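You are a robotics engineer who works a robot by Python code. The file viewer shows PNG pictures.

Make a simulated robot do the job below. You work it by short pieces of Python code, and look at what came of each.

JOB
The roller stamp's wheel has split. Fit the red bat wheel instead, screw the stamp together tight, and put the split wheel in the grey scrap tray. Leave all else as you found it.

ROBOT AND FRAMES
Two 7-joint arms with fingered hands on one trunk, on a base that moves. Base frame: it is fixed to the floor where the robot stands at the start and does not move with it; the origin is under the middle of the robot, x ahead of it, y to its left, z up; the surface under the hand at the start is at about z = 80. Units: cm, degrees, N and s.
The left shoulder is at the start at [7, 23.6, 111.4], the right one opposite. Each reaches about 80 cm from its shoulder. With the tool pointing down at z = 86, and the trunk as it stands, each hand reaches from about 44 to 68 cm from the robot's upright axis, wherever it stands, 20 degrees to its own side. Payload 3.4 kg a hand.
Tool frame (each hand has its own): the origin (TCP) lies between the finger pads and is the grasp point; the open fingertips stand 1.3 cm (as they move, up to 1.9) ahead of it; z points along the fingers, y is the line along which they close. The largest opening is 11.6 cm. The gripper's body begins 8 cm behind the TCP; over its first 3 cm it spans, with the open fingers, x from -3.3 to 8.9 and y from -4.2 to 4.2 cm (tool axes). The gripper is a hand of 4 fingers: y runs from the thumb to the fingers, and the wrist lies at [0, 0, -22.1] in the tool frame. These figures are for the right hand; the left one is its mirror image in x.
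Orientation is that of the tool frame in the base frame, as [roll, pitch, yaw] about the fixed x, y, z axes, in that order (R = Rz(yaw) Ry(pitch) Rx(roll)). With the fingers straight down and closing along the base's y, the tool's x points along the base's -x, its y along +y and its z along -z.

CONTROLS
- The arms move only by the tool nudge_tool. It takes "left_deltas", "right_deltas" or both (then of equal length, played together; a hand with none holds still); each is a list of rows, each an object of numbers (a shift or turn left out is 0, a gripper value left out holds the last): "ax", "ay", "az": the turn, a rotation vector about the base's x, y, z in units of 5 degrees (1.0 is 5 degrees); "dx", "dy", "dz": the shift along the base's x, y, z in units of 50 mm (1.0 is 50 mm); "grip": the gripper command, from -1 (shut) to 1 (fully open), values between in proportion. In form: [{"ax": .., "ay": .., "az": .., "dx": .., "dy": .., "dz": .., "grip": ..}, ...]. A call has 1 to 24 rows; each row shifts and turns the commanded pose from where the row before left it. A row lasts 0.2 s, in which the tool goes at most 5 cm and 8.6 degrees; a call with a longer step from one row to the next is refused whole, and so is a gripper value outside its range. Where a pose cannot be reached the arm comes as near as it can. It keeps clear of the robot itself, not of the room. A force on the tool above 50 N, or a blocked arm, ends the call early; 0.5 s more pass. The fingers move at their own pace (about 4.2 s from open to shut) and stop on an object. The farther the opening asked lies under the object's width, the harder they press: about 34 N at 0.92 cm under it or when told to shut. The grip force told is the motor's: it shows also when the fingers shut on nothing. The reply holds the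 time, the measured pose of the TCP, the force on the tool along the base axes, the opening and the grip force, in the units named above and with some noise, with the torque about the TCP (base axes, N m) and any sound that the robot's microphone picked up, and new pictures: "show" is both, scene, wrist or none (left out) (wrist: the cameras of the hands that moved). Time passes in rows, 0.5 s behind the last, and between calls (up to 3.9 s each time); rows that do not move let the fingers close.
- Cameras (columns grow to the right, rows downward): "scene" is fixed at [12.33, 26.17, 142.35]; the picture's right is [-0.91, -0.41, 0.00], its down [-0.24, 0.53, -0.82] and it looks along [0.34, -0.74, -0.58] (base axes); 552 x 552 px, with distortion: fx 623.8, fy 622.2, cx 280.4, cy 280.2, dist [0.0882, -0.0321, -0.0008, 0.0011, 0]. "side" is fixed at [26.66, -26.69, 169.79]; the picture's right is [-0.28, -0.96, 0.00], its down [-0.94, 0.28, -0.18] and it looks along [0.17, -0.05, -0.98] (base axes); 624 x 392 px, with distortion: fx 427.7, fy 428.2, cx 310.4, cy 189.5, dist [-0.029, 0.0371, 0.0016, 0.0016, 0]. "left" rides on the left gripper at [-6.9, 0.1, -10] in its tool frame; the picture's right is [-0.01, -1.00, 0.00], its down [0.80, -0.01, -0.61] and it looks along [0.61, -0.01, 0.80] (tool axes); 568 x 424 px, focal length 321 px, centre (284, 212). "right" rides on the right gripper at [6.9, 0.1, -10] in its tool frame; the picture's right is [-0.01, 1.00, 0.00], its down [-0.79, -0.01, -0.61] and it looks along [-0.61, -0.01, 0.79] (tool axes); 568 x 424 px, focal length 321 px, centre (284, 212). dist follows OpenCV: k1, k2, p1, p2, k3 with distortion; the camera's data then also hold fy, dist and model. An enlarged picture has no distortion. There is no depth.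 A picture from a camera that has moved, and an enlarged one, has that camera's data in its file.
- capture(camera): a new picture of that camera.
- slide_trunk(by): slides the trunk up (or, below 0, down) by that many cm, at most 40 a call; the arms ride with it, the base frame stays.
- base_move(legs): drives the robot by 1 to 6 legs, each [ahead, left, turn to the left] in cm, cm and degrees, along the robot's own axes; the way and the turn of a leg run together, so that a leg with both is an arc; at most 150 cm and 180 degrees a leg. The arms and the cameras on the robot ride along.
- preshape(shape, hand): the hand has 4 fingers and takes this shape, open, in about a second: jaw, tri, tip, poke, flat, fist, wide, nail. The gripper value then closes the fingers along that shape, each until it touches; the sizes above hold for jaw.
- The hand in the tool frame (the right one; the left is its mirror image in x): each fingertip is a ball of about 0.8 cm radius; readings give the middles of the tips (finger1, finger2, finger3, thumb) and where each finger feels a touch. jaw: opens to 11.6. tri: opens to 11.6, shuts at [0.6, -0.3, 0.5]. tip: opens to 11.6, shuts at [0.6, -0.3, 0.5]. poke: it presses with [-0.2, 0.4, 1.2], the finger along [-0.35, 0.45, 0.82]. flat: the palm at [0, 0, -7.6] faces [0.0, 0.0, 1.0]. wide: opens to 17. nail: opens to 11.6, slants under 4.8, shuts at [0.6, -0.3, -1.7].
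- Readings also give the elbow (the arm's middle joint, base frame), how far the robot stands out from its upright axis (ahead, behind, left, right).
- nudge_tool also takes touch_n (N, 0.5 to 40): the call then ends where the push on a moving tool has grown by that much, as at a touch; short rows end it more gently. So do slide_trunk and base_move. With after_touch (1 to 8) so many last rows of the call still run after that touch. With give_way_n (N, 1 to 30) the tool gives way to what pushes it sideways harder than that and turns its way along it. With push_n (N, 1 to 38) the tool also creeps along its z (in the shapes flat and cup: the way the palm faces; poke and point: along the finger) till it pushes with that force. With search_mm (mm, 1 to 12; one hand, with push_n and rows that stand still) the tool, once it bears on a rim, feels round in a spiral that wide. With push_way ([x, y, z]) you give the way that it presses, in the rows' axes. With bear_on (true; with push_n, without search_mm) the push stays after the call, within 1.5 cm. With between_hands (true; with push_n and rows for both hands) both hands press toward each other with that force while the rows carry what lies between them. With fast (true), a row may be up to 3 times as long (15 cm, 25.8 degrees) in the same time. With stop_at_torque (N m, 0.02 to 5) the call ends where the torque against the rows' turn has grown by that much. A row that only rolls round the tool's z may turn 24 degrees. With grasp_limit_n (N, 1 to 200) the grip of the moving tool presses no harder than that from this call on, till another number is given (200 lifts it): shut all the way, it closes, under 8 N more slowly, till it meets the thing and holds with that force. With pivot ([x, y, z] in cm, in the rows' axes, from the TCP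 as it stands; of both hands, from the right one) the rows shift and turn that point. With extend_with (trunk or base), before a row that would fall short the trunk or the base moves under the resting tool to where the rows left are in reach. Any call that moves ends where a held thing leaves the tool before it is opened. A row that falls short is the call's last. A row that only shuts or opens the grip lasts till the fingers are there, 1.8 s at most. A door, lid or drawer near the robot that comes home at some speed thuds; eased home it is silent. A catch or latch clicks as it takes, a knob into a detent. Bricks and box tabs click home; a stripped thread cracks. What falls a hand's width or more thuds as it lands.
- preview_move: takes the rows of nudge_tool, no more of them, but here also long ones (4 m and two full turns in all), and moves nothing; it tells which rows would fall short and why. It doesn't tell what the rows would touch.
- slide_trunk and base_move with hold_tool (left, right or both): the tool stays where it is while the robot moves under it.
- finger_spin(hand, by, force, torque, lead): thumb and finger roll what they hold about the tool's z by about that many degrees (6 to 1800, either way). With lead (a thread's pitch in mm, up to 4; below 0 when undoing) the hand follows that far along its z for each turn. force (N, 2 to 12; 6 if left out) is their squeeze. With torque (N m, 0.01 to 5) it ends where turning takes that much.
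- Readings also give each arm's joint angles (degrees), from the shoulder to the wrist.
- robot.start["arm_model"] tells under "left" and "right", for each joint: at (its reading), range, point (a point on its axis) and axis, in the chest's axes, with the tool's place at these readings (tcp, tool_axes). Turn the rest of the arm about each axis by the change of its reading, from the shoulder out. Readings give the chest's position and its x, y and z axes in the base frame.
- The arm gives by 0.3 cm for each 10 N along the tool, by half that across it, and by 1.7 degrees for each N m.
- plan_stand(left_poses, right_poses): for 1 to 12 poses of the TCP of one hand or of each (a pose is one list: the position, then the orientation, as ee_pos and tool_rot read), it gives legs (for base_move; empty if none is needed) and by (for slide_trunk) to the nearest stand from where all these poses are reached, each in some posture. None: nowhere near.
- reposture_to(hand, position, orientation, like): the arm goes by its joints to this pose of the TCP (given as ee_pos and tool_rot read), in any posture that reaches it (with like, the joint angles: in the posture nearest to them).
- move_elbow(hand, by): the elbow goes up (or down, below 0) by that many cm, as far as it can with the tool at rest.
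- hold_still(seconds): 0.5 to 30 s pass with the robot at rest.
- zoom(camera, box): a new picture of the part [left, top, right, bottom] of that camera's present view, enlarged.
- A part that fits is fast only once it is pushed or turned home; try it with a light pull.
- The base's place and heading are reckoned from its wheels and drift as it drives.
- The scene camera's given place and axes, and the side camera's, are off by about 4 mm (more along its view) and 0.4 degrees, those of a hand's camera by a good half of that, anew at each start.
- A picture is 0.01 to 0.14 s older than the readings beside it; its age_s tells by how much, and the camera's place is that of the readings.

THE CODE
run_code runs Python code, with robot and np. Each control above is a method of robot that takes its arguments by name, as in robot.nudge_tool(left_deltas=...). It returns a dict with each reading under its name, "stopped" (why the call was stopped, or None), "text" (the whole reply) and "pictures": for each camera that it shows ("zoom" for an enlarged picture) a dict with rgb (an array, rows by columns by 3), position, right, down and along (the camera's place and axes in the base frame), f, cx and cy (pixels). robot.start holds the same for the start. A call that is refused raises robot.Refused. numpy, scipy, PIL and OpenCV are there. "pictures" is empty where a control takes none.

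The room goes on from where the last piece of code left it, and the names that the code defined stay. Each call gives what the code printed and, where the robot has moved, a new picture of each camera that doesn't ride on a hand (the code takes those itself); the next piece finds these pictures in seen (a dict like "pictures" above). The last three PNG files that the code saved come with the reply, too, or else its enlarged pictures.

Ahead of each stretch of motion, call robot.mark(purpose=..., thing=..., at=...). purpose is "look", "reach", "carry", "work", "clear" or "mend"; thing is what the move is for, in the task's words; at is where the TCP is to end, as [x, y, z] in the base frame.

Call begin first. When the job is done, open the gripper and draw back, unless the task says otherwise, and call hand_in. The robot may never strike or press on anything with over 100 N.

Request:
begin()

```text
The code runs in /workdir/runs/start0.
time: 0.0
left_ee_pos: [40.77, -5.02, 99.59]
left_tool_rot: [179.9, 0.0, 180.0]
left_contact_force: [-0.7, 0.0, -0.6]
left_wrist_torque: [0.03, 0.0, -0.01]
left_width: 11.58
left_grip_force: 0.1
left_shape: jaw
left_fingertips: [[-1.92, 6.62, 0.45], [1.85, 6.58, 0.51], [1.91, -6.56, 0.48], [-1.9, -6.57, 0.55]]
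left_joint angles: [93.1, 6.3, -75.1, 89.0, -87.1, 105.2, -6.5]
left_elbow: [34.46, 23.95, 113.48]
right_ee_pos: [38.16, -44.89, 105.03]
right_tool_rot: [179.9, -0.2, 180.0]
right_contact_force: [0.1, 0.3, 0.6]
right_wrist_torque: [0.05, 0.0, 0.0]
right_width: 11.59
right_grip_force: 0.0
right_shape: jaw
right_fingertips: [[1.9, 6.65, 0.47], [-1.84, 6.55, 0.47], [-1.81, -6.66, 0.52], [1.85, -6.63, 0.6]]
right_joint angles: [6.7, 105.3, 10.5, 102.5, 109.1, -103.0, -74.8]
right_elbow: [8.94, -49.73, 119.34]
trunk travel left (down, up): [-62.1, 31.9]
robot x, y, heading: [-0.06, 0.15, -0.1]
stands out: [50.4, 26.3, 29.9, 56.6]
chest position: [0.34, -0.27, 111.54]
chest axes: [[1.0, 0.0, -0.0023], [0.0, 1.0, 0.0018], [0.0023, -0.0018, 1.0]]
at 0 s; pictures: scene, side
```

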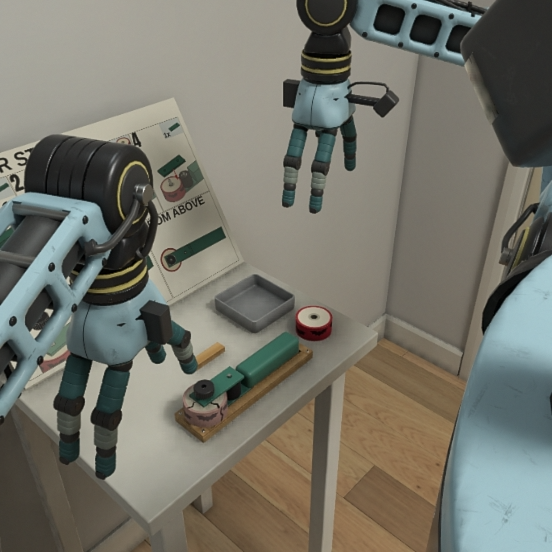

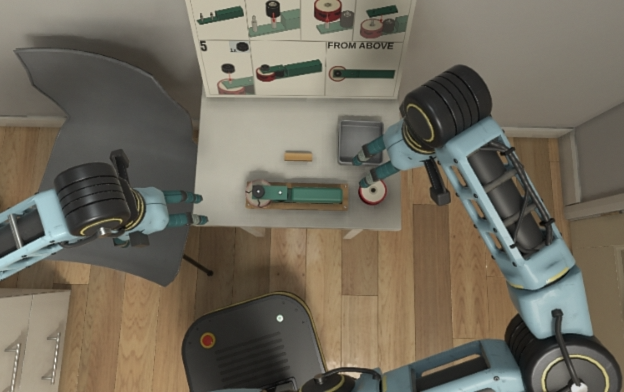

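```python
from PIL import Image
import os
def save(p,name):
    Image.fromarray(p['rgb']).save(name)
def Z(cam,box,name=None):
    r=robot.zoom(camera=cam,box=box)
    p=r['pictures']['zoom']
    if name: save(p,name)
    return p
print(robot.start.keys())
print(robot.start['arm_model'])
z1=Z('side',[185,0,415,110],'a.png')
z2=Z('side',[235,130,395,230],'b.png')
z3=Z('scene',[165,270,345,450],'c.png')
print({k:v for k,v in z1.items() if k!='rgb'}, z1['rgb'].shape)
```

```text
dict_keys(['stopped', 'text', 'time', 'left_ee_pos', 'left_tool_rot', 'left_contact_force', 'left_wrist_torque', 'left_width', 'left_grip_force', 'left_shape', 'left_fingertips', 'left_joint angles', 'left_elbow', 'right_ee_pos', 'right_tool_rot', 'right_contact_force', 'right_wrist_torque', 'right_width', 'right_grip_force', 'right_shape', 'right_fingertips', 'right_joint angles', 'right_elbow', 'trunk travel left (down, up)', 'robot x, y, heading', 'stands out', 'chest position', 'chest axes', 'pictures', 'arm_model'])
{'left': {'at': [93.12, 6.31, -75.14, 88.99, -87.13, 105.19, -6.54], 'range': [[-66.0, 170.0], [-23.0, 147.0], [-147.0, 147.0], [2.0, 144.0], [-164.0, 164.0], [-115.0, 115.0], [-172.0, 172.0]], 'point': [[6.74, 17.11, -0.01], [6.74, 23.8, -0.02], [14.88, 24.71, 0.45], [34.14, 24.06, 2.28], [38.04, 15.12, 5.0], [40.29, -4.65, 10.46], [40.31, -4.67, 4.96]], 'axis': [[0.0, -1.0, 0.0018], [-0.0568, 0.0018, 0.9984], [-0.9923, -0.1101, -0.0563], [0.0831, -0.2566, -0.9629], [-0.109, 0.9581, -0.2647], [0.9935, 0.114, 0.0033], [-0.0036, 0.0024, 1.0]], 'slides': [False, False, False, False, False, False, False], 'tcp': [40.37, -4.71, -11.68], 'tool_axes': [[-1.0, -0.0001, -0.0036], [-0.0001, 1.0, -0.0024], [0.0036, -0.0024, -1.0]]}, 'right': {'at': [6.73, 105.32, 10.55, 102.5, 109.06, -103.05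, -74.77], 'range': [[-66.0, 170.0], [-23.0, 147.0], [-147.0, 147.0], [2.0, 144.0], [-164.0, 164.0], [-115.0, 115.0], [-172.0, 172.0]], 'point': [[6.74, -16.72, 0.05], [6.74, -23.41, 0.07], [6.48, -31.32, 2.23], [8.61, -49.64, 8.12], [18.24, -49.82, 11.27], [37.62, -44.53, 15.98], [37.64, -44.54, 10.48]], 'axis': [[0.0, -1.0, 0.0018], [-0.9928, -0.0002, -0.1195], [-0.0316, -0.964, 0.264], [-0.295, 0.2613, 0.9191], [0.9392, 0.2563, 0.2286], [0.2626, -0.9649, 0.0034], [0.0037, -0.0025, -1.0]], 'slides': [False, False, False, False, False, False, False], 'tcp': [37.7, -44.58, -6.16], 'tool_axes': [[-1.0, 0.0001, -0.0037], [0.0001, 1.0, -0.0025], [0.0037, -0.0025, -1.0]]}}
{'position': array([ 26.66, -26.69, 169.79]), 'right': array([-0.2844, -0.9587,  0.    ]), 'down': array([-0.9432,  0.2798, -0.1792]), 'along': array([ 0.1718, -0.0509, -0.9838]), 'f': 1152.5, 'cx': 341.0, 'cy': 550.8, 'age_s': 0.065} (388, 624, 3)
at 0 s; pictures: a.png, b.png, c.png
```

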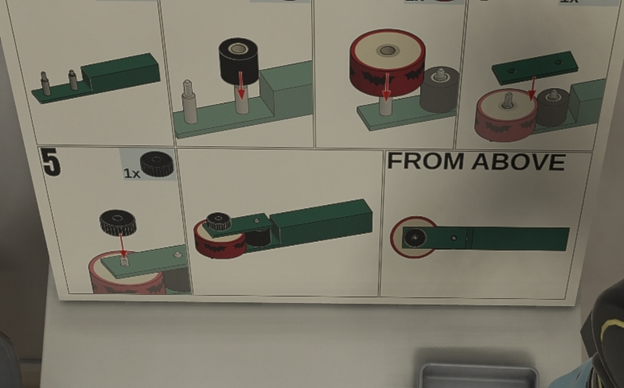

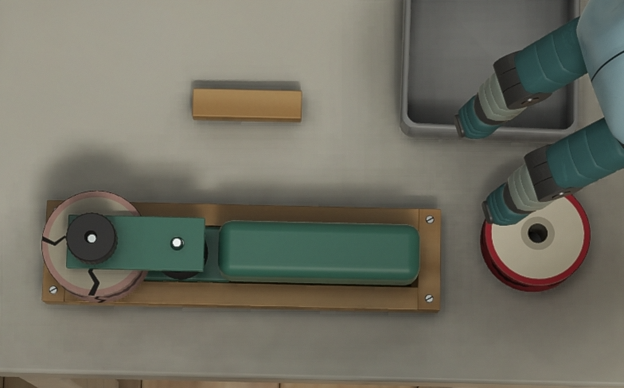

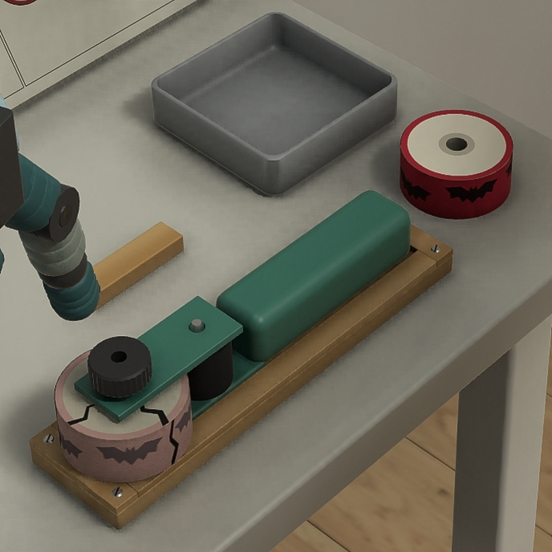

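```python
z4=Z('scene',[170,355,260,445],'a.png')
z5=Z('side',[237,165,341,230],'b.png')
z6=Z('scene',[0,90,250,340],'c.png')
```

```text
at 0 s; pictures: a.png, b.png, c.png
```

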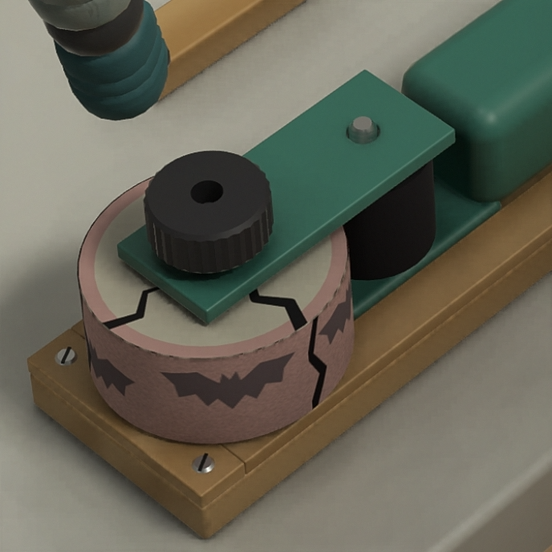

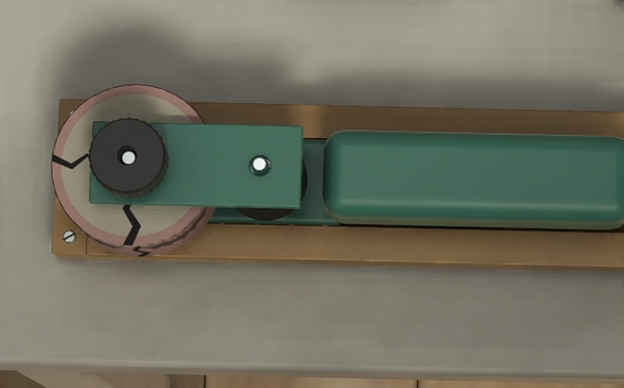

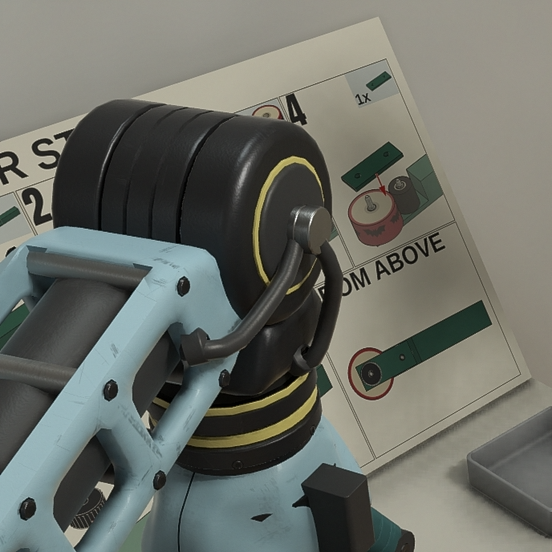

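```python
pl=robot.capture(camera='left')['pictures']['left']; save(pl,'a.png')
pr=robot.capture(camera='right')['pictures']['right']; save(pr,'b.png')
z7=Z('scene',[270,280,360,370],'c.png')
print({k:v for k,v in pl.items() if k!='rgb'})
```

```text
{'position': array([ 47.68,  -4.93, 109.59]), 'right': array([ 8.5e-03, -1.0e+00,  8.0e-04]), 'down': array([-0.7941, -0.0063,  0.6078]), 'along': array([-0.6078, -0.0058, -0.7941]), 'f': 320.9, 'cx': 284.0, 'cy': 212.0, 'age_s': 0.025}
at 0 s; pictures: a.png, b.png, c.png
```

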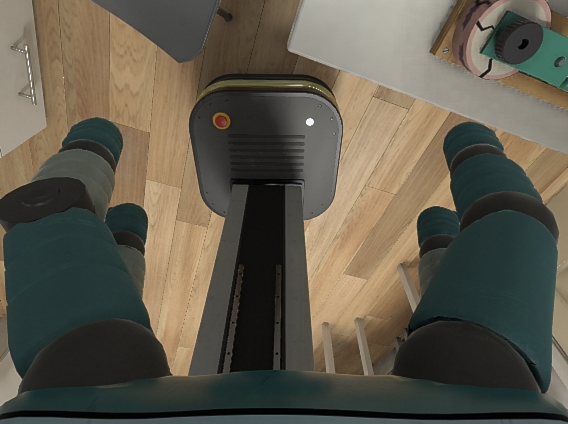

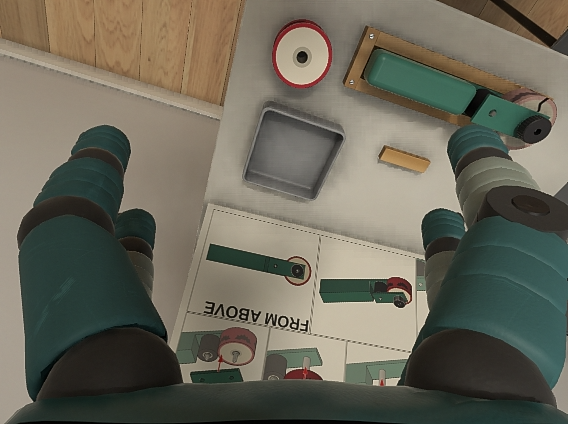

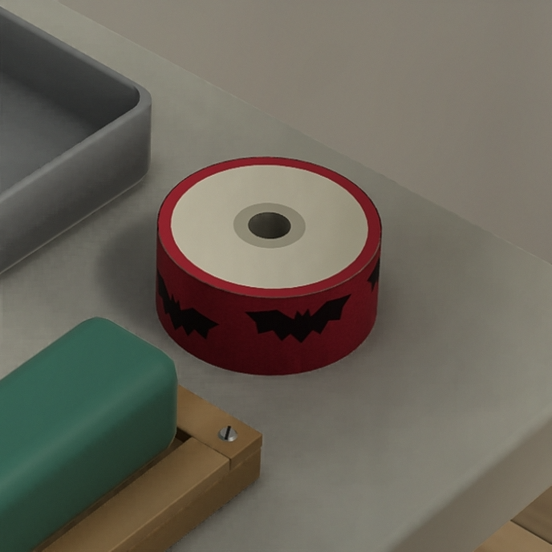

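```python
def ray(p,u,v):
    d=p['along']+p['right']*(u-p['cx'])/p['f']+p['down']*(v-p['cy'])/p['f']
    return np.array(p['position'],float), d/np.linalg.norm(d)
def tri(*obs):
    A=np.zeros((3,3));b=np.zeros(3)
    rs=[ray(*o) for o in obs]
    for o,d in rs:
        M=np.eye(3)-np.outer(d,d);A+=M;b+=M@o
    x=np.linalg.solve(A,b)
    return x.round(2),[round(float(np.linalg.norm(np.cross(x-o,d))),2) for o,d in rs]
def atz(p,u,v,z):
    o,d=ray(p,u,v);return (o+d*(z-o[2])/d[2]).round(2)
def proj(p,X):
    d=np.array(X,float)-p['position']
    R=np.array([p['right'],p['down'],p['along']]).T
    c=np.linalg.solve(R,d.T).T
    return np.stack([p['cx']+p['f']*c[...,0]/c[...,2],p['cy']+p['f']*c[...,1]/c[...,2]],-1)
z8=Z('left',[428,0,568,105],'a.png')
z9=Z('right',[428,60,568,165],'b.png')
z10=Z('right',[260,0,400,105],'c.png')
```

```text
at 0 s; pictures: a.png, b.png, c.png
```

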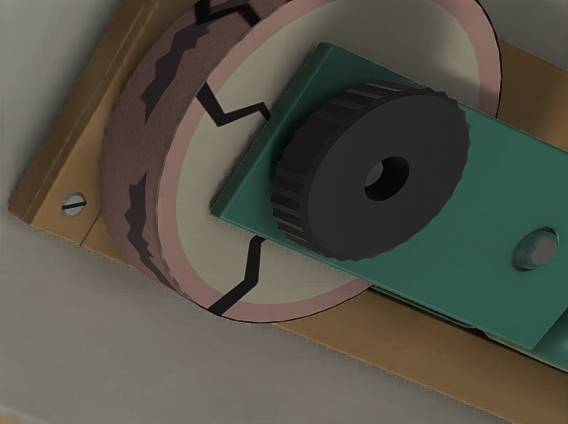

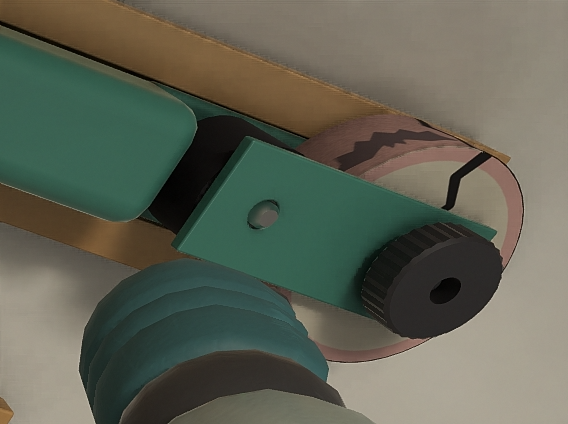

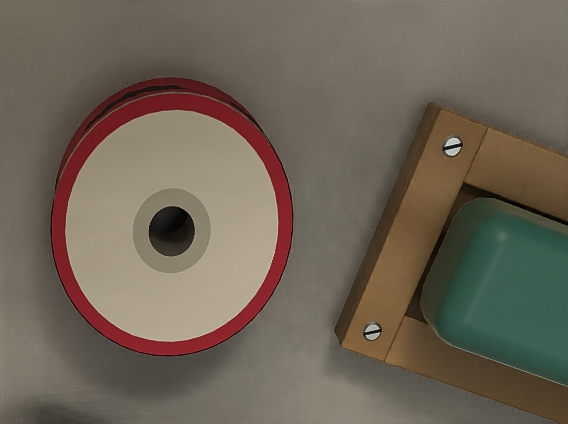

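```python
for p,c in [(z1,'side'),(z2,'side'),(z3,'scene'),(z4,'scene'),(z5,'side'),(z6,'scene'),(z7,'scene'),(z8,'left'),(z9,'right'),(z10,'right'),(pl,'left'),(pr,'right')]: p['cam']=c
pts={
'nut':[(z4,207,192),(z5,127.5,156.5),(z8,387,178),(z9,445,290)],
'pin2':[(z4,363,123),(z5,260,163),(z8,543,248),(z9,267,217)],
'A':[(z4,205,316),(z5,90,203),(z8,217,214),(z9,497,232)],
'B':[(z4,118,245),(z5,91,121),(z8,331,43)],
'C':[(z4,455,130),(z5,301,208),(z9,248,138),(z8,531,347)],
'D':[(z4,366,70),(z5,303,126),(z9,177,251)],
'red':[(z7,269,225),(z2,537,233),(z10,171,231)],
's_nr':[(z7,227,433),(z2,429,298),(z10,452,146)],
's_nl':[(z4,203,462),(z5,69,237),(z8,73,205)],
's_fr':[(z2,430,219),(z10,372,331)],
'blk_nr':[(z3,183,235),(z2,301,119),(pr,385,147.5)],
'blk_fr':[(z3,162,221),(z2,302,91),(pr,381,158.5)],
}
for k,o in pts.items():
    print(k,tri(*o), 'hands', tri(*[a for a in o if a[0]['cam'] in('left','right')]) if sum(a[0]['cam'] in('left','right') for a in o)==2 else '')
from scipy.optimize import least_squares
from scipy.spatial.transform import Rotation as Rot
cams=['scene','side','left','right']
def corr(p,e):
    q=dict(p);R=Rot.from_rotvec(np.radians(e[3:])).as_matrix()
    q['position']=p['position']+e[:3]
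    for k in('right','down','along'):q[k]=R@p[k]
    return q
keys=list(pts)
def res(x):
    E=x[:24].reshape(4,6);P=x[24:].reshape(-1,3);r=[]
    for i,c in enumerate(cams):
        s=1 if i<2 else .55
        r+=list(E[i,:3]/(.3*s))+list(E[i,3:]/(.3*s))
    for k,X in zip(keys,P):
        for p,u,v in pts[k]:
            r+=list((proj(corr(p,E[cams.index(p['cam'])]),X)-[u,v])/1.2)
    return np.array(r)
s=least_squares(res,np.r_[np.zeros(24),np.concatenate([tri(*pts[k])[0] for k in keys])])
E=s.x[:24].reshape(4,6);P=dict(zip(keys,s.x[24:].reshape(-1,3)))
print(E.round(2));print({k:v.round(2) for k,v in P.items()});print(s.fun[24:].round(1))
```

```text
nut (array([ 43.87, -20.86,  86.21]), [0.22, 0.1, 0.2, 0.1]) hands (array([ 43.78, -20.78,  86.06]), [0.04, 0.04])
pin2 (array([ 42.57, -24.97,  85.02]), [0.21, 0.15, 0.22, 0.14]) hands (array([ 42.47, -24.86,  84.85]), [0.01, 0.01])
A (array([ 43.02, -19.1 ,  84.74]), [0.19, 0.12, 0.18, 0.07]) hands (array([ 42.95, -19.02,  84.62]), [0.04, 0.04])
B (array([ 45.62, -19.9 ,  84.94]), [0.11, 0.12, 0.21]) hands 
C (array([ 40.8 , -25.89,  84.71]), [0.24, 0.11, 0.12, 0.21]) hands (array([ 40.7 , -25.81,  84.54]), [0.03, 0.03])
D (array([ 43.45, -26.75,  84.89]), [0.12, 0.09, 0.16]) hands 
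red (array([ 37.95, -43.33,  83.03]), [0.14, 0.19, 0.25]) hands 
s_nr (array([ 36.42, -36.94,  81.97]), [0.15, 0.16, 0.21]) hands 
s_nl (array([ 42.62, -17.83,  81.94]), [0.13, 0.13, 0.19]) hands 
s_fr (array([ 40.32, -38.32,  82.3 ]), [0.19, 0.19]) hands 
blk_nr (array([ 47.94, -33.38,  81.3 ]), [0.2, 0.07, 0.26]) hands 
blk_fr (array([ 49.31, -33.75,  81.46]), [0.15, 0.21, 0.33]) hands 
[[-0.16  0.11  0.03  0.17  0.09 -0.1 ]
 [ 0.04  0.02 -0.33  0.16  0.12 -0.36]
 [ 0.05  0.04  0.07 -0.02 -0.01 -0.01]
 [-0.01 -0.07  0.02 -0.08 -0.01  0.13]]
{'nut': array([ 43.78, -20.82,  86.01]), 'pin2': array([ 42.47, -24.93,  84.81]), 'A': array([ 42.94, -19.06,  84.52]), 'B': array([ 45.52, -19.91,  84.62]), 'C': array([ 40.71, -25.86,  84.5 ]), 'D': array([ 43.33, -26.66,  84.58]), 'red': array([ 37.8 , -43.31,  82.59]), 's_nr': array([ 36.27, -36.87,  81.54]), 's_nl': array([ 42.52, -17.81,  81.62]), 's_fr': array([ 40.3 , -38.23,  81.65]), 'blk_nr': array([ 47.81, -33.28,  81.05]), 'blk_fr': array([ 49.23, -33.73,  81.09])}
[ 0.6  0.5 -0.1 -0.6  0.3 -0.3  0.5 -0.1 -0.6  0.8  0.   0.6  0.4  0.8
 -0.5  0.8  0.6 -0.9 -0.8 -0.7 -0.6 -0.3 -0.2 -0.6 -1.2 -0.1  1.2  0.9
 -0.   0.2  1.2  0.4  0.6 -1.   0.7  0.5 -0.1 -0.4 -0.8 -0.7 -0.5  0.3
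 -0.4 -1.1 -0.  -0.  -0.2  0.1 -0.1 -0.   0.2 -0.  -0.4  0.1 -0.1  0.1
  0.  -0.  -0.  -0.1 -0.   0.  -0.   0.4 -0.1  0.2  0.4  0.3  0.3 -0.5
  0.8  0.4 -0.1 -0.1 -0.3  0.6 -0.9  0.6]
at 0 s; pictures: none, as the robot has not moved
```

```python
import cv2
def C(p): return corr(p,E[cams.index(p['cam'])])
def circ(c,r,n=90):
    t=np.linspace(0,2*np.pi,n);return np.array(c)+np.stack([r*np.cos(t),r*np.sin(t),0*t],1)
def overlay(p,curves,name,sc=2,cor=True):
    im=cv2.resize(p['rgb'],None,fx=sc,fy=sc,interpolation=cv2.INTER_CUBIC)
    im=(255*(im/255.)**.7).astype(np.uint8)
    q=C(p) if cor else p
    for cv in curves:
        uv=(proj(q,np.atleast_2d(cv))+.5)*sc-.5
        for a in uv: cv2.circle(im,(int(round(a[0])),int(round(a[1]))),1,(255,255,0),-1)
    Image.fromarray(im).save(name)
n=P['nut'];r=P['red']
cur=[circ(n,1.25),circ([n[0],n[1],85.0],1.25),circ([n[0],n[1],84.0],2.75),circ([n[0],n[1],81.5],2.75),circ(r,2.75),circ([r[0],r[1],80.05],2.75),circ(r,.5),circ(P['pin2'],.25),circ([*P['pin2'][:2],84.55],.38)]
overlay(z4,cur,'a.png');overlay(z7,cur,'b.png');overlay(z8,cur,'c.png')
```

```text
at 0 s; pictures: a.png, b.png, c.png
```

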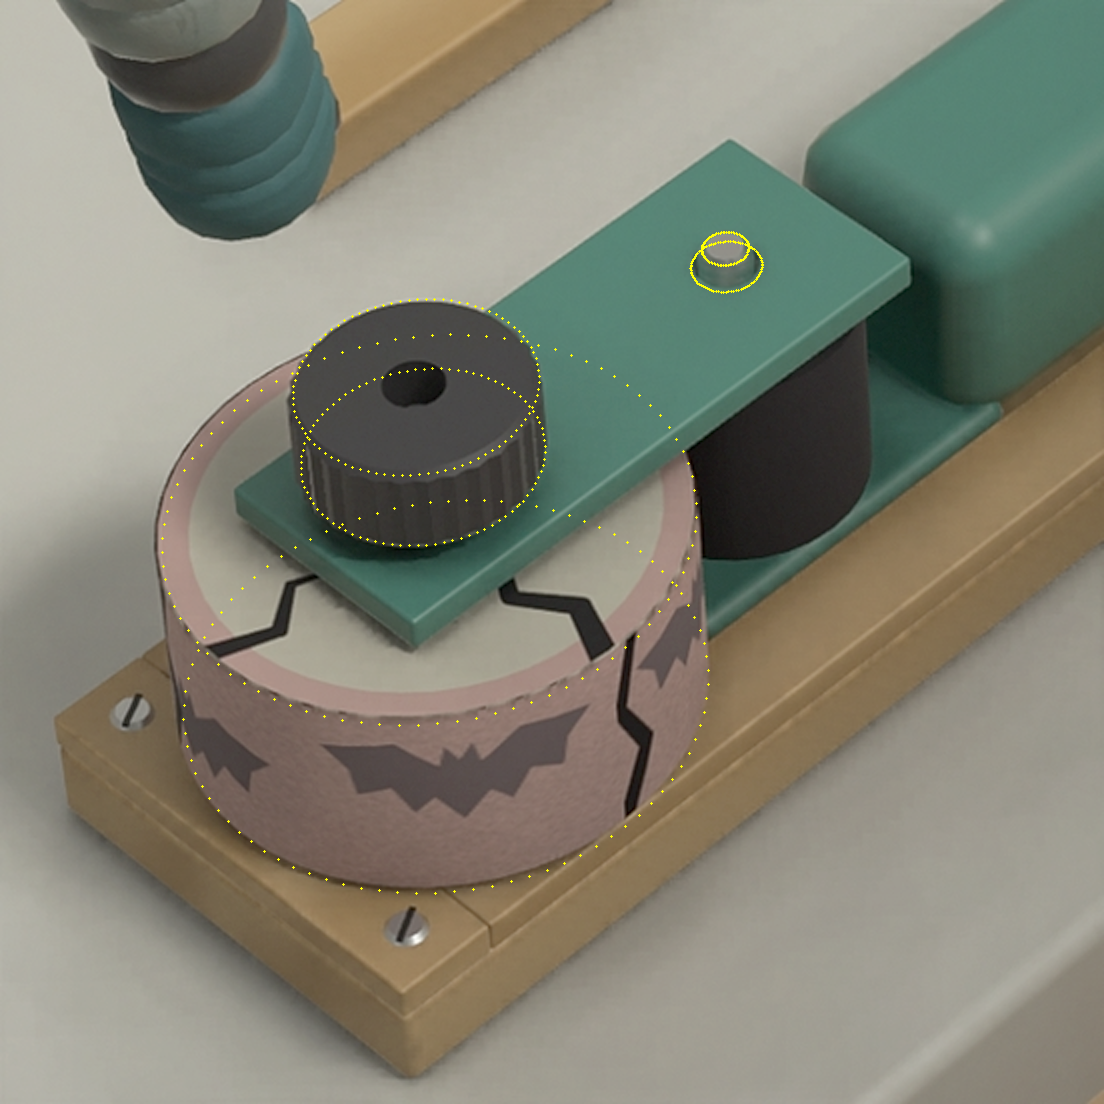

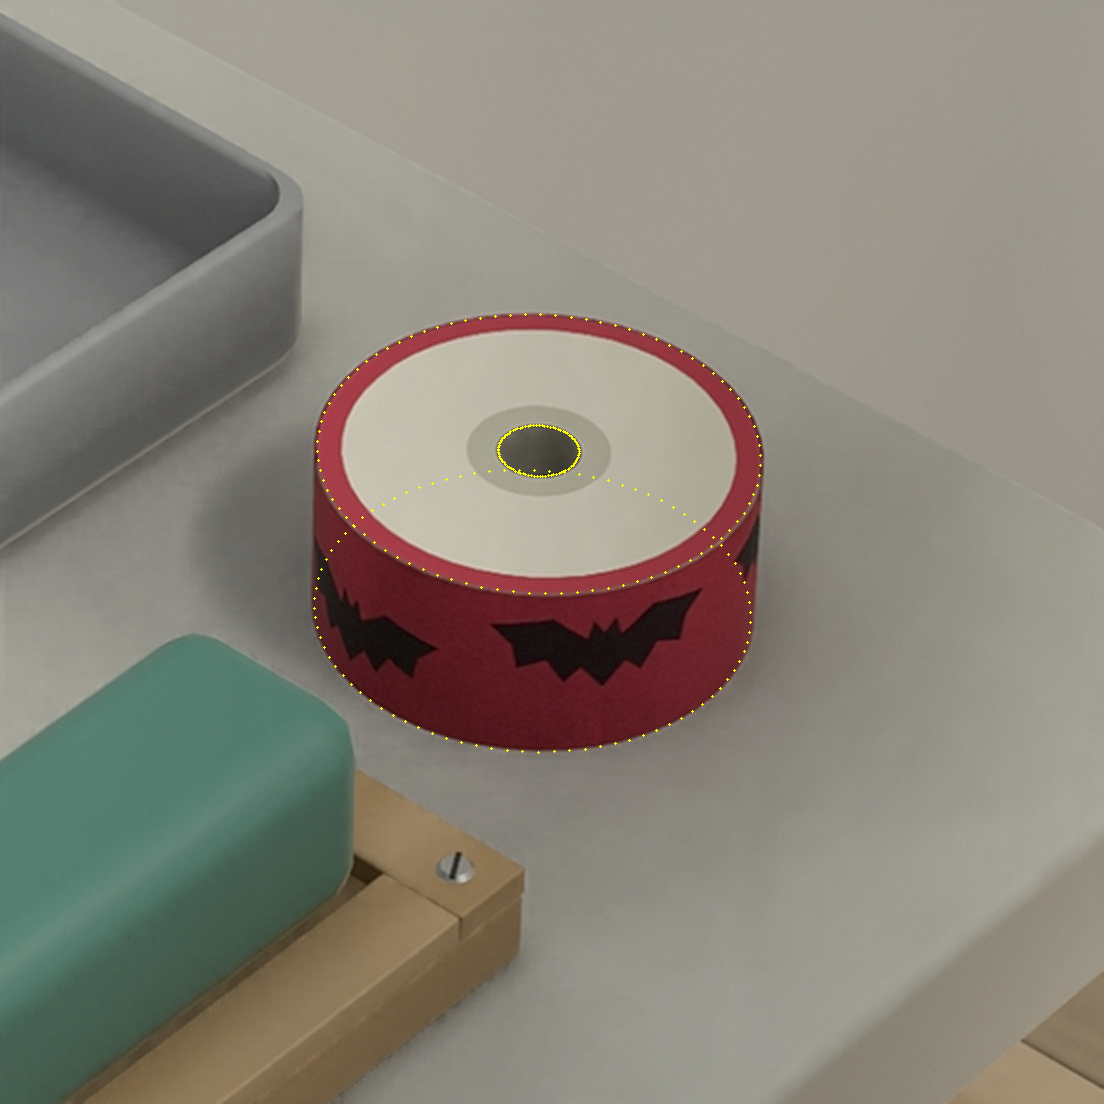

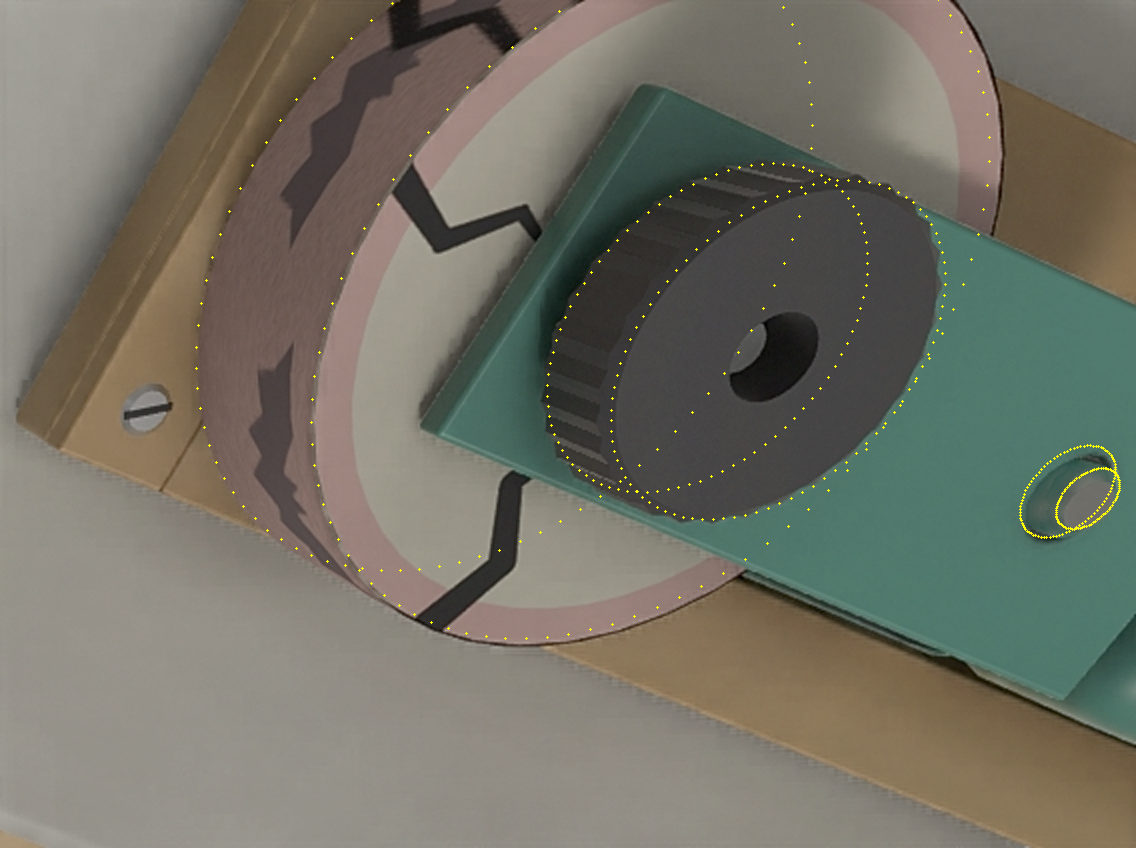

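```python
za=Z('side',[190,0,294,65],'a.png');zb=Z('side',[195,35,299,100],'b.png');zc=Z('right',[235,90,435,240],'c.png');zc['cam']='right'
for nm,uv in dict(nl=(194,116),fl=(193,88),nr=(301,119),fr=(302,91)).items(): print(nm,atz(C(z2),*uv,81.07))
print(tri((C(z5),129,157.5),(C(z8),370,174)))
```

```text
nl [ 49.64 -27.7   81.07]
fl [ 51.18 -28.09  81.07]
nr [ 47.77 -33.25  81.07]
fr [ 49.27 -33.77  81.07]
(array([ 43.78, -20.82,  85.57]), [0.02, 0.02])
at 0 s; pictures: a.png, b.png, c.png
```

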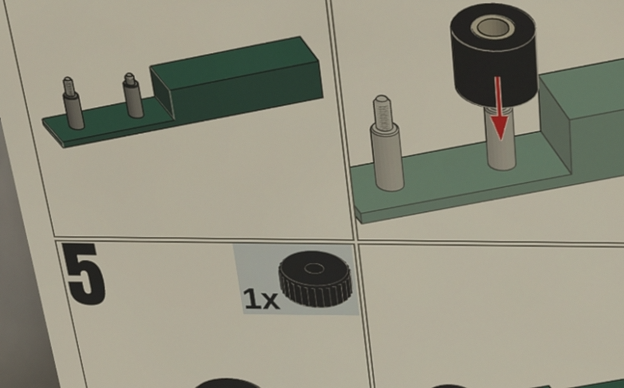

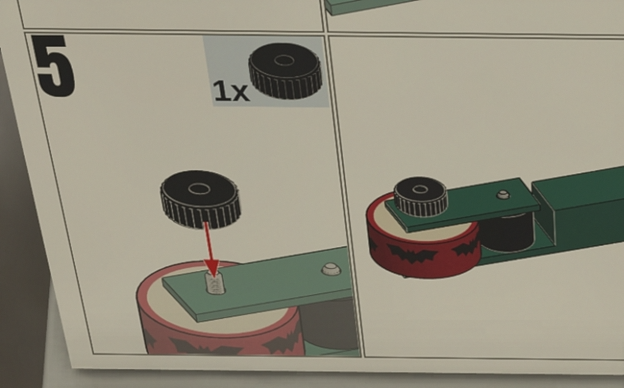

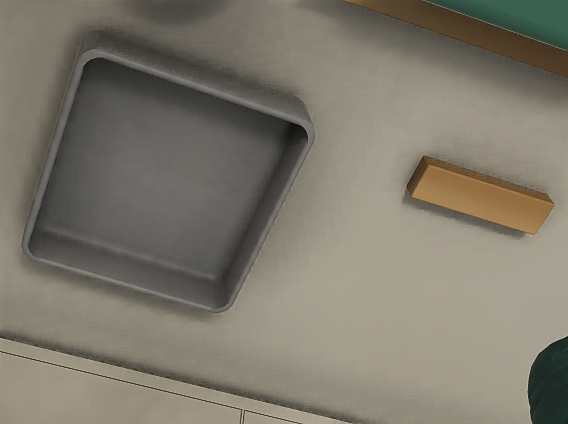

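```python
T=[tri((C(zc),*a),(C(z3),*b)) for a,b in [((88,52),(396,82)),((311,127),(271,160)),((224,311),(153,85)),((25,254),(274,13))]]
print(T); tray=np.mean([t[0] for t in T],0);print(tray)
B=[atz(C(zc),*a,81.07) for a in [(429,157),(411,195),(535,235),(555,203)]];print(B);blk=np.mean(B,0);print(blk)
u=P['pin2']-P['nut'];u[2]=0;print(np.linalg.norm(u));u/=np.linalg.norm(u);v=np.array([-u[1],u[0],0]);print(u,v,np.degrees(np.arctan2(u[1],u[0])))
w=P['s_nr']-P['s_nl'];print(np.degrees(np.arctan2(w[1],w[0])))
last=robot.start
def Rt(r=None):
    r=r or last
    return Rot.from_euler('xyz',r['right_tool_rot'],degrees=True)
def Rd(yaw): return Rot.from_euler('xyz',[180,0,yaw],degrees=True)
def g(wd): return float(np.clip(2*wd/11.6-1,-1,1))
def mkrows(way,R1=None,grip=None,step=3.0,rstep=7.5,n=None,p0=None,R0=None,ease=True):
    from scipy.interpolate import PchipInterpolator
    p0=np.array(last['right_ee_pos'] if p0 is None else p0,float);R0=R0 or Rt()
    W=np.vstack([p0,np.atleast_2d(way)])
    s=np.r_[0,np.cumsum(np.linalg.norm(np.diff(W,axis=0),axis=1)+1e-6)]
    rv=np.zeros(3) if R1 is None else np.degrees((R1*R0.inv()).as_rotvec())
    if n is None: n=int(max(2,np.ceil(s[-1]/step*1.25),np.ceil(np.linalg.norm(rv)/rstep*1.25)))
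    t=np.linspace(0,1,n+1)
    if ease: t=.5*t+.5*(3*t**2-2*t**3)
    Q=PchipInterpolator(s,W)(t*s[-1])
    rows=[]
    for d,dt in zip(np.diff(Q,axis=0),np.diff(t)):
        a=rv*dt/5
        row=dict(dx=float(d[0]/5),dy=float(d[1]/5),dz=float(d[2]/5),ax=float(a[0]),ay=float(a[1]),az=float(a[2]))
        if grip is not None: row['grip']=grip
        rows.append(row)
    return rows
def rep(r,full=False):
    global last
    last=r
    if full: print(r['text'])
    else: print('\n'.join(l for l in r['text'].split('\n') if not l.startswith(('left_','trunk','stands','chest','right_elbow','robot x'))))
    return r
def go(way,R1=None,grip=None,step=3.0,n=None,ease=True,**kw):
    return rep(robot.nudge_tool(right_deltas=mkrows(way,R1,grip,step,n=n,ease=ease),**kw))
YAW=-107.9
for nm,t in dict(nut=[43.78,-20.82,86],wheel=[43.78,-20.82,83],blk=[*blk[:2],81.7],tray=[*tray[:2],82.5],red=[37.8,-43.3,82]).items():
    print(nm,robot.preview_move(right_deltas=mkrows([[t[0],t[1],92],t],Rd(YAW)))['text'])
```

```text
[(array([ 42.59, -46.89,  82.49]), [0.02, 0.02]), (array([ 45.6 , -38.5 ,  82.49]), [0.06, 0.06]), (array([ 53.92, -41.41,  82.6 ]), [0.06, 0.06]), (array([ 51.08, -49.86,  82.51]), [0.02, 0.02])]
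[ 48.2975 -44.165   82.5225]
[array([ 47.49, -33.3 ,  81.07]), array([ 49.21, -33.73,  81.07]), array([ 51.16, -28.06,  81.07]), array([ 49.62, -27.62,  81.07])]
[ 49.37   -30.6775  81.07  ]
4.315107713858978
[-0.30454536 -0.95249783  0.        ] [ 0.95249783 -0.30454536  0.        ] -107.73081402852894
-108.13954775124742
nut every row is in reach
right fingertips at the last pose, as now bent (base frame): [[36.8, -20.6, 85.4], [38.0, -17.0, 85.4], [50.6, -21.0, 85.5], [49.4, -24.6, 85.4]]
wheel every row is in reach
right fingertips at the last pose, as now bent (base frame): [[36.8, -20.6, 82.4], [38.0, -16.9, 82.4], [50.5, -21.0, 82.5], [49.4, -24.6, 82.5]]
blk every row is in reach
right fingertips at the last pose, as now bent (base frame): [[42.4, -30.4, 81.1], [43.6, -26.8, 81.1], [56.1, -30.8, 81.2], [55.0, -34.5, 81.2]]
tray every row is in reach
right fingertips at the last pose, as now bent (base frame): [[41.3, -43.9, 81.9], [42.5, -40.3, 81.9], [55.1, -44.3, 82.0], [53.9, -48.0, 82.0]]
red every row is in reach
right fingertips at the last pose, as now bent (base frame): [[30.8, -43.0, 81.4], [32.0, -39.4, 81.4], [44.6, -43.5, 81.5], [43.4, -47.1, 81.5]]
at 0 s; pictures: scene, side
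```

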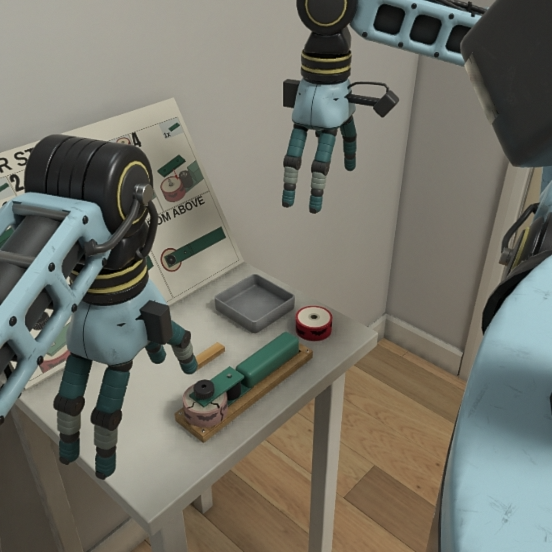

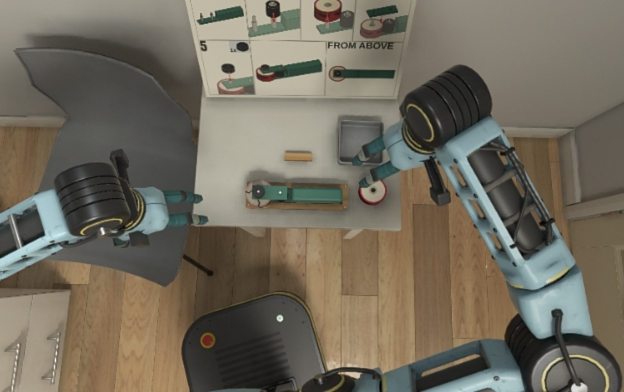

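```python
robot.mark(purpose='reach',thing="the stamp's thumb nut",at=[43.8,-20.8,86.0])
rep(robot.preshape(shape='tip',hand='right'),True)
```

```text
time: 0.9
left_ee_pos: [40.77, -5.0, 99.57]
left_tool_rot: [179.9, 0.0, 180.0]
left_contact_force: [0.0, 0.1, -0.3]
left_wrist_torque: [0.04, -0.04, 0.0]
left_width: 11.58
left_grip_force: 0.0
left_shape: jaw
left_fingertips: [[-1.92, 6.62, 0.45], [1.85, 6.58, 0.51], [1.91, -6.56, 0.48], [-1.9, -6.57, 0.55]]
left_joint angles: [93.1, 6.3, -75.2, 88.9, -87.1, 105.2, -6.6]
left_elbow: [34.46, 23.95, 113.48]
right_ee_pos: [38.13, -44.85, 105.05]
right_tool_rot: [179.9, -0.2, 180.0]
right_contact_force: [0.3, -0.4, 0.2]
right_wrist_torque: [0.01, 0.0, 0.03]
right_width: 11.59
right_grip_force: 0.1
right_shape: tip
right_fingertips: [[1.9, 6.65, 0.47], [-1.84, 6.55, 0.47], [-1.81, -6.66, 0.52], [1.85, -6.63, 0.6]]
right_joint angles: [6.7, 105.3, 10.6, 102.5, 109.1, -103.1, -74.7]
right_elbow: [8.94, -49.73, 119.34]
trunk travel left (down, up): [-62.1, 31.9]
robot x, y, heading: [-0.06, 0.15, -0.1]
stands out: [50.4, 26.3, 29.9, 56.6]
chest position: [0.34, -0.26, 111.54]
chest axes: [[1.0, 0.0, -0.0023], [0.0, 1.0, 0.0017], [0.0023, -0.0017, 1.0]]
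at 1 s; pictures: scene, side
```

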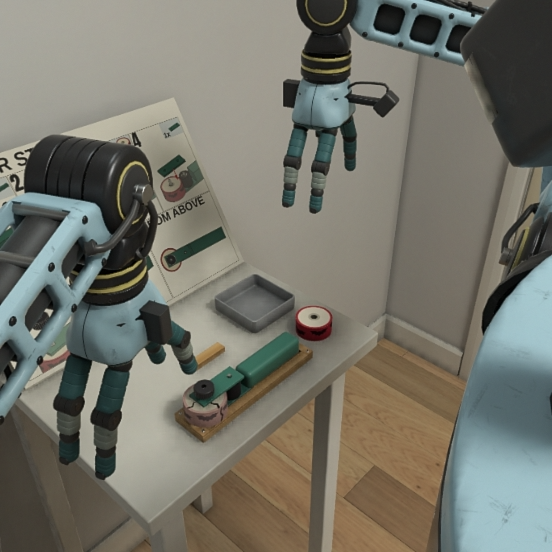

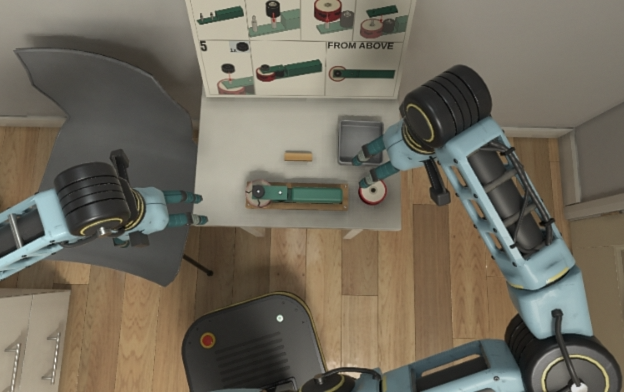

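```python
N=P['nut'].copy()
off=Rd(YAW).apply([0.6,-0.3,0])
t=np.r_[N[:2]-off[:2],89.5]
r=go([[42.5,-27,95],t],Rd(YAW),grip=g(4.0),show='wrist')
p=r['pictures']['right'];p['cam']='right';save(p,'a.png');p1=p
```

```text
time: 4.9
right_ee_pos: [43.5, -20.19, 89.4]
right_tool_rot: [-179.7, 0.4, -107.8]
right_contact_force: [-0.1, -1.6, -0.2]
right_wrist_torque: [-0.01, 0.0, -0.02]
right_width: 3.96
right_grip_force: 0.1
right_shape: tip
right_fingertips: [[1.88, 2.82, 0.56], [-1.9, 2.75, 0.44], [-1.9, -2.8, 0.49], [1.91, -2.92, 0.51]]
right_joint angles: [-46.7, 138.9, 39.2, 113.9, 113.7, -61.9, -109.6]
right joints allow a turn about the tool's z of: [280.0, -60.0]
at 5 s; pictures: scene, side, a.png
```

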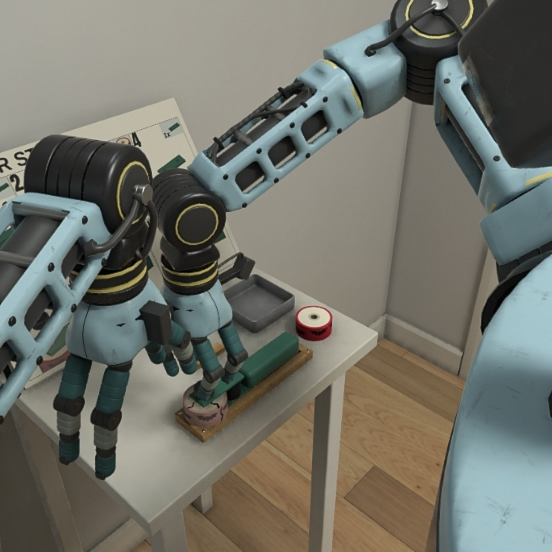

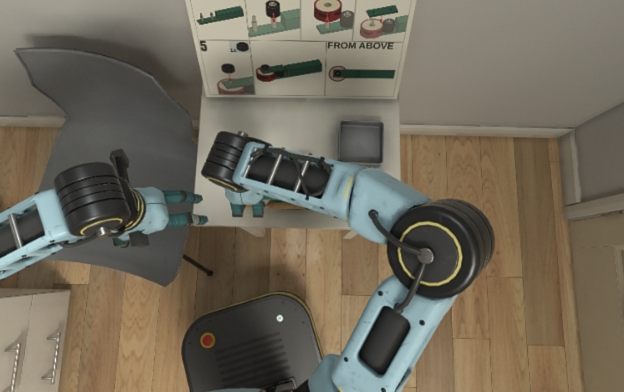

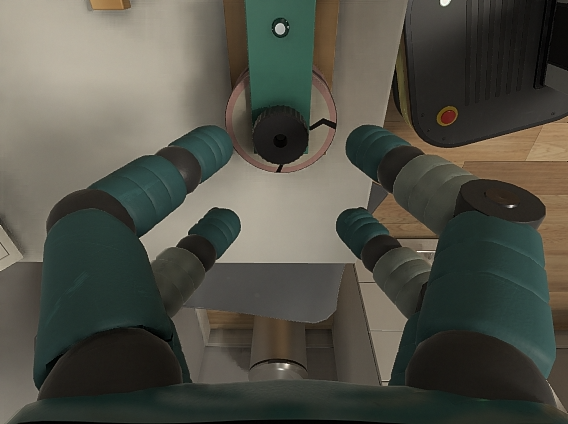

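```python
def ZZ(cam,box,name=None):
    p=Z(cam,box,name);p['cam']=cam;return p
zd=ZZ('right',[160,0,400,180])
cur=[circ(N,1.25),circ(N,.32,30),circ([N[0],N[1],85.0],1.25),circ([N[0],N[1],84.1],2.78),circ(P['pin2'],.25,20)]+[P[k] for k in 'ABCD']
overlay(zd,cur,'a.png')
ze=ZZ('left',[428,0,568,105]);overlay(ze,cur,'b.png')
```

```text
at 5 s; pictures: a.png, b.png
```

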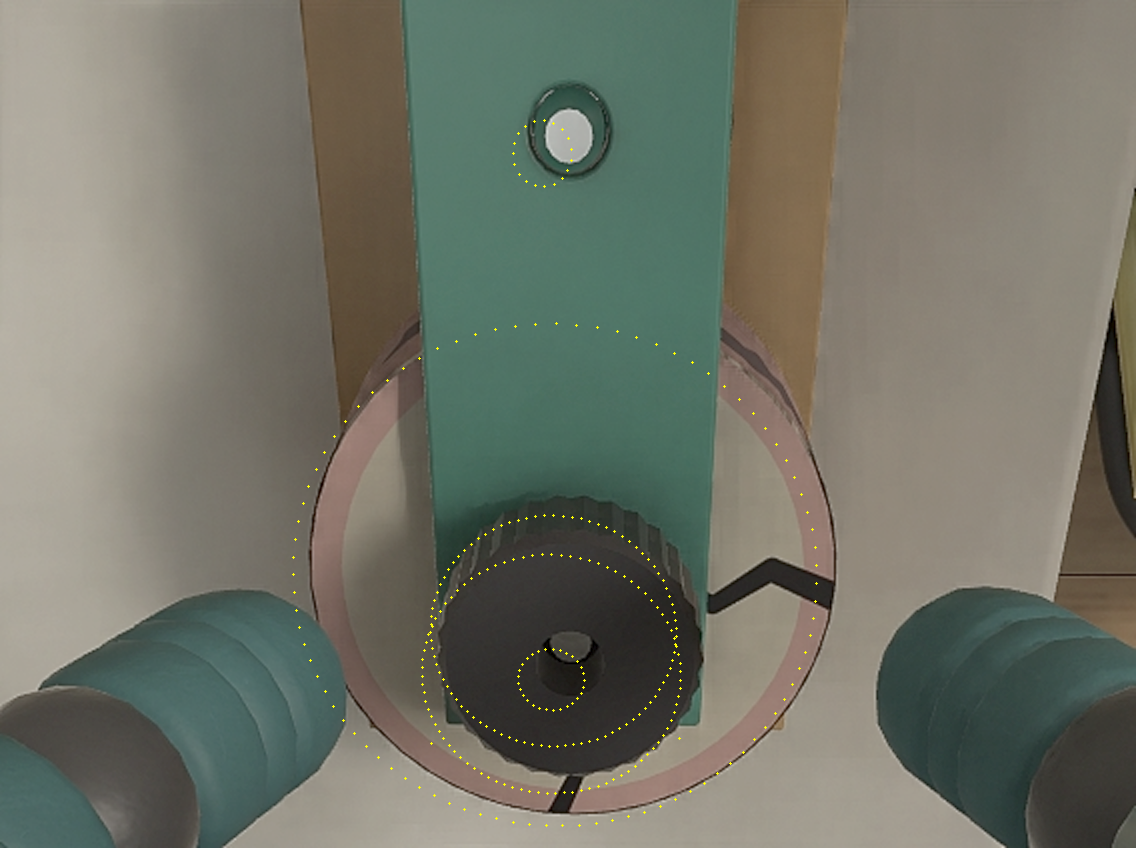

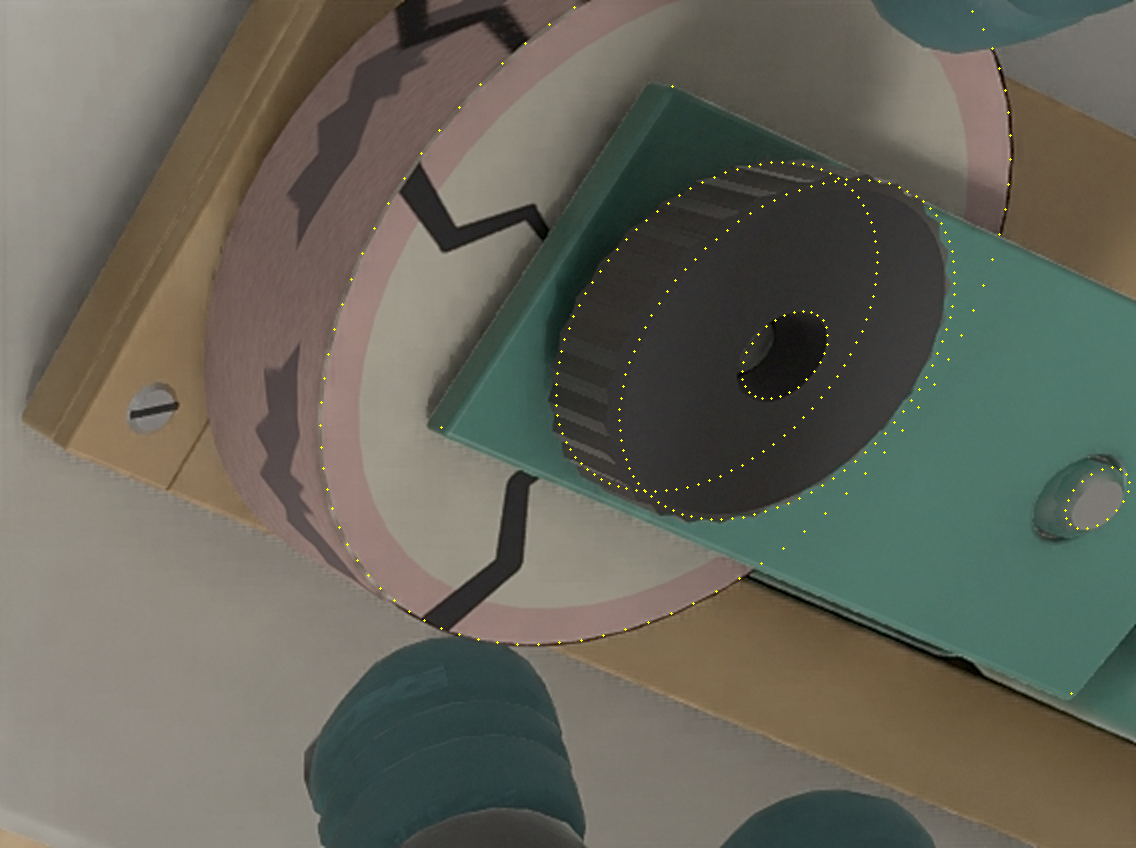

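```python
def corr(p,e):
    q=dict(p);M=np.array([p['right'],p['down'],p['along']]).T
    R=Rot.from_rotvec(M@np.radians(e[3:])).as_matrix()
    q['position']=p['position']+M@e[:3]
    for k in('right','down','along'):q[k]=R@p[k]
    return q
pts['nut'].append((zd,285,331));pts['pin2'].append((zd,284.3,67.7));pts['A'].append((zd,349,361.5));pts['B'].append((zd,224.5,360.5))
def bundle():
    global E,P,keys
    keys=list(pts)
    s=least_squares(res,np.r_[np.zeros(24),np.concatenate([tri(*pts[k])[0] for k in keys])])
    E=s.x[:24].reshape(4,6);P=dict(zip(keys,s.x[24:].reshape(-1,3)))
    print(E.round(2));print({k:v.round(2).tolist() for k,v in P.items()});print(s.fun[24:].round(1))
bundle()
def tips(r=None):
    r=r or last
    return np.array(r['right_ee_pos'])+Rt(r).apply(np.array(r['right_fingertips']))
def ball(p,c,rad=.8):
    d=c-p['position'];d/=np.linalg.norm(d);a=np.cross(d,[0,0,1.]);a/=np.linalg.norm(a);b=np.cross(d,a)
    t=np.linspace(0,2*np.pi,50)[:,None];return c+rad*(a*np.cos(t)+b*np.sin(t))
N=P['nut'].copy()
cur=[circ(N,1.25),circ(N,.32,30),circ([N[0],N[1],N[2]-1.9],2.78),circ(P['pin2'],.25,20)]
zf=ZZ('right',[160,100,400,280]);overlay(zf,cur+[ball(zf,c) for c in tips()],'a.png')
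zg=ZZ('left',[368,20,568,170]);overlay(zg,cur+[ball(zg,c) for c in tips()],'b.png')
```

```text
[[ 0.13  0.09 -0.19 -0.21  0.12 -0.02]
 [-0.02  0.04  0.28 -0.18  0.01  0.35]
 [-0.02 -0.01 -0.05  0.01 -0.01  0.04]
 [-0.18 -0.01 -0.06  0.03 -0.04 -0.23]]
{'nut': [43.75, -20.9, 85.88], 'pin2': [42.42, -25.01, 84.69], 'A': [42.9, -19.12, 84.39], 'B': [45.49, -20.01, 84.45], 'C': [40.66, -25.94, 84.37], 'D': [43.29, -26.74, 84.45], 'red': [37.77, -43.45, 82.44], 's_nr': [36.22, -36.99, 81.4], 's_nl': [42.47, -17.87, 81.47], 's_fr': [40.27, -38.35, 81.5], 'blk_nr': [47.78, -33.39, 80.89], 'blk_fr': [49.21, -33.84, 80.94]}
[ 0.4  0.3 -0.2 -0.7  0.3 -0.5  0.1  0.   0.7 -0.  -0.6  0.7 -0.2  0.8
  0.2  1.  -0.2  0.7 -0.7 -0.2  0.5 -0.9 -1.  -0.6 -0.6 -0.1 -0.2 -0.5
 -0.1 -0.2 -0.8  0.2  1.9  0.8  0.1 -0.   0.1  0.6  1.2  0.3  0.5 -0.9
  0.7  0.4 -0.1 -0.5 -0.9 -0.8 -0.6  0.3 -0.4 -1.2 -0.1 -0.  -0.   0.
 -0.  -0.   0.2  0.  -0.3  0.1 -0.1  0.2 -0.1  0.2 -0.1 -0.   0.2  0.1
 -0.   0.3 -0.   0.1  0.3  0.3  0.3 -0.5  0.8  0.3 -0.2 -0.2 -0.3  0.6
 -0.9  0.5]
at 5 s; pictures: a.png, b.png
```

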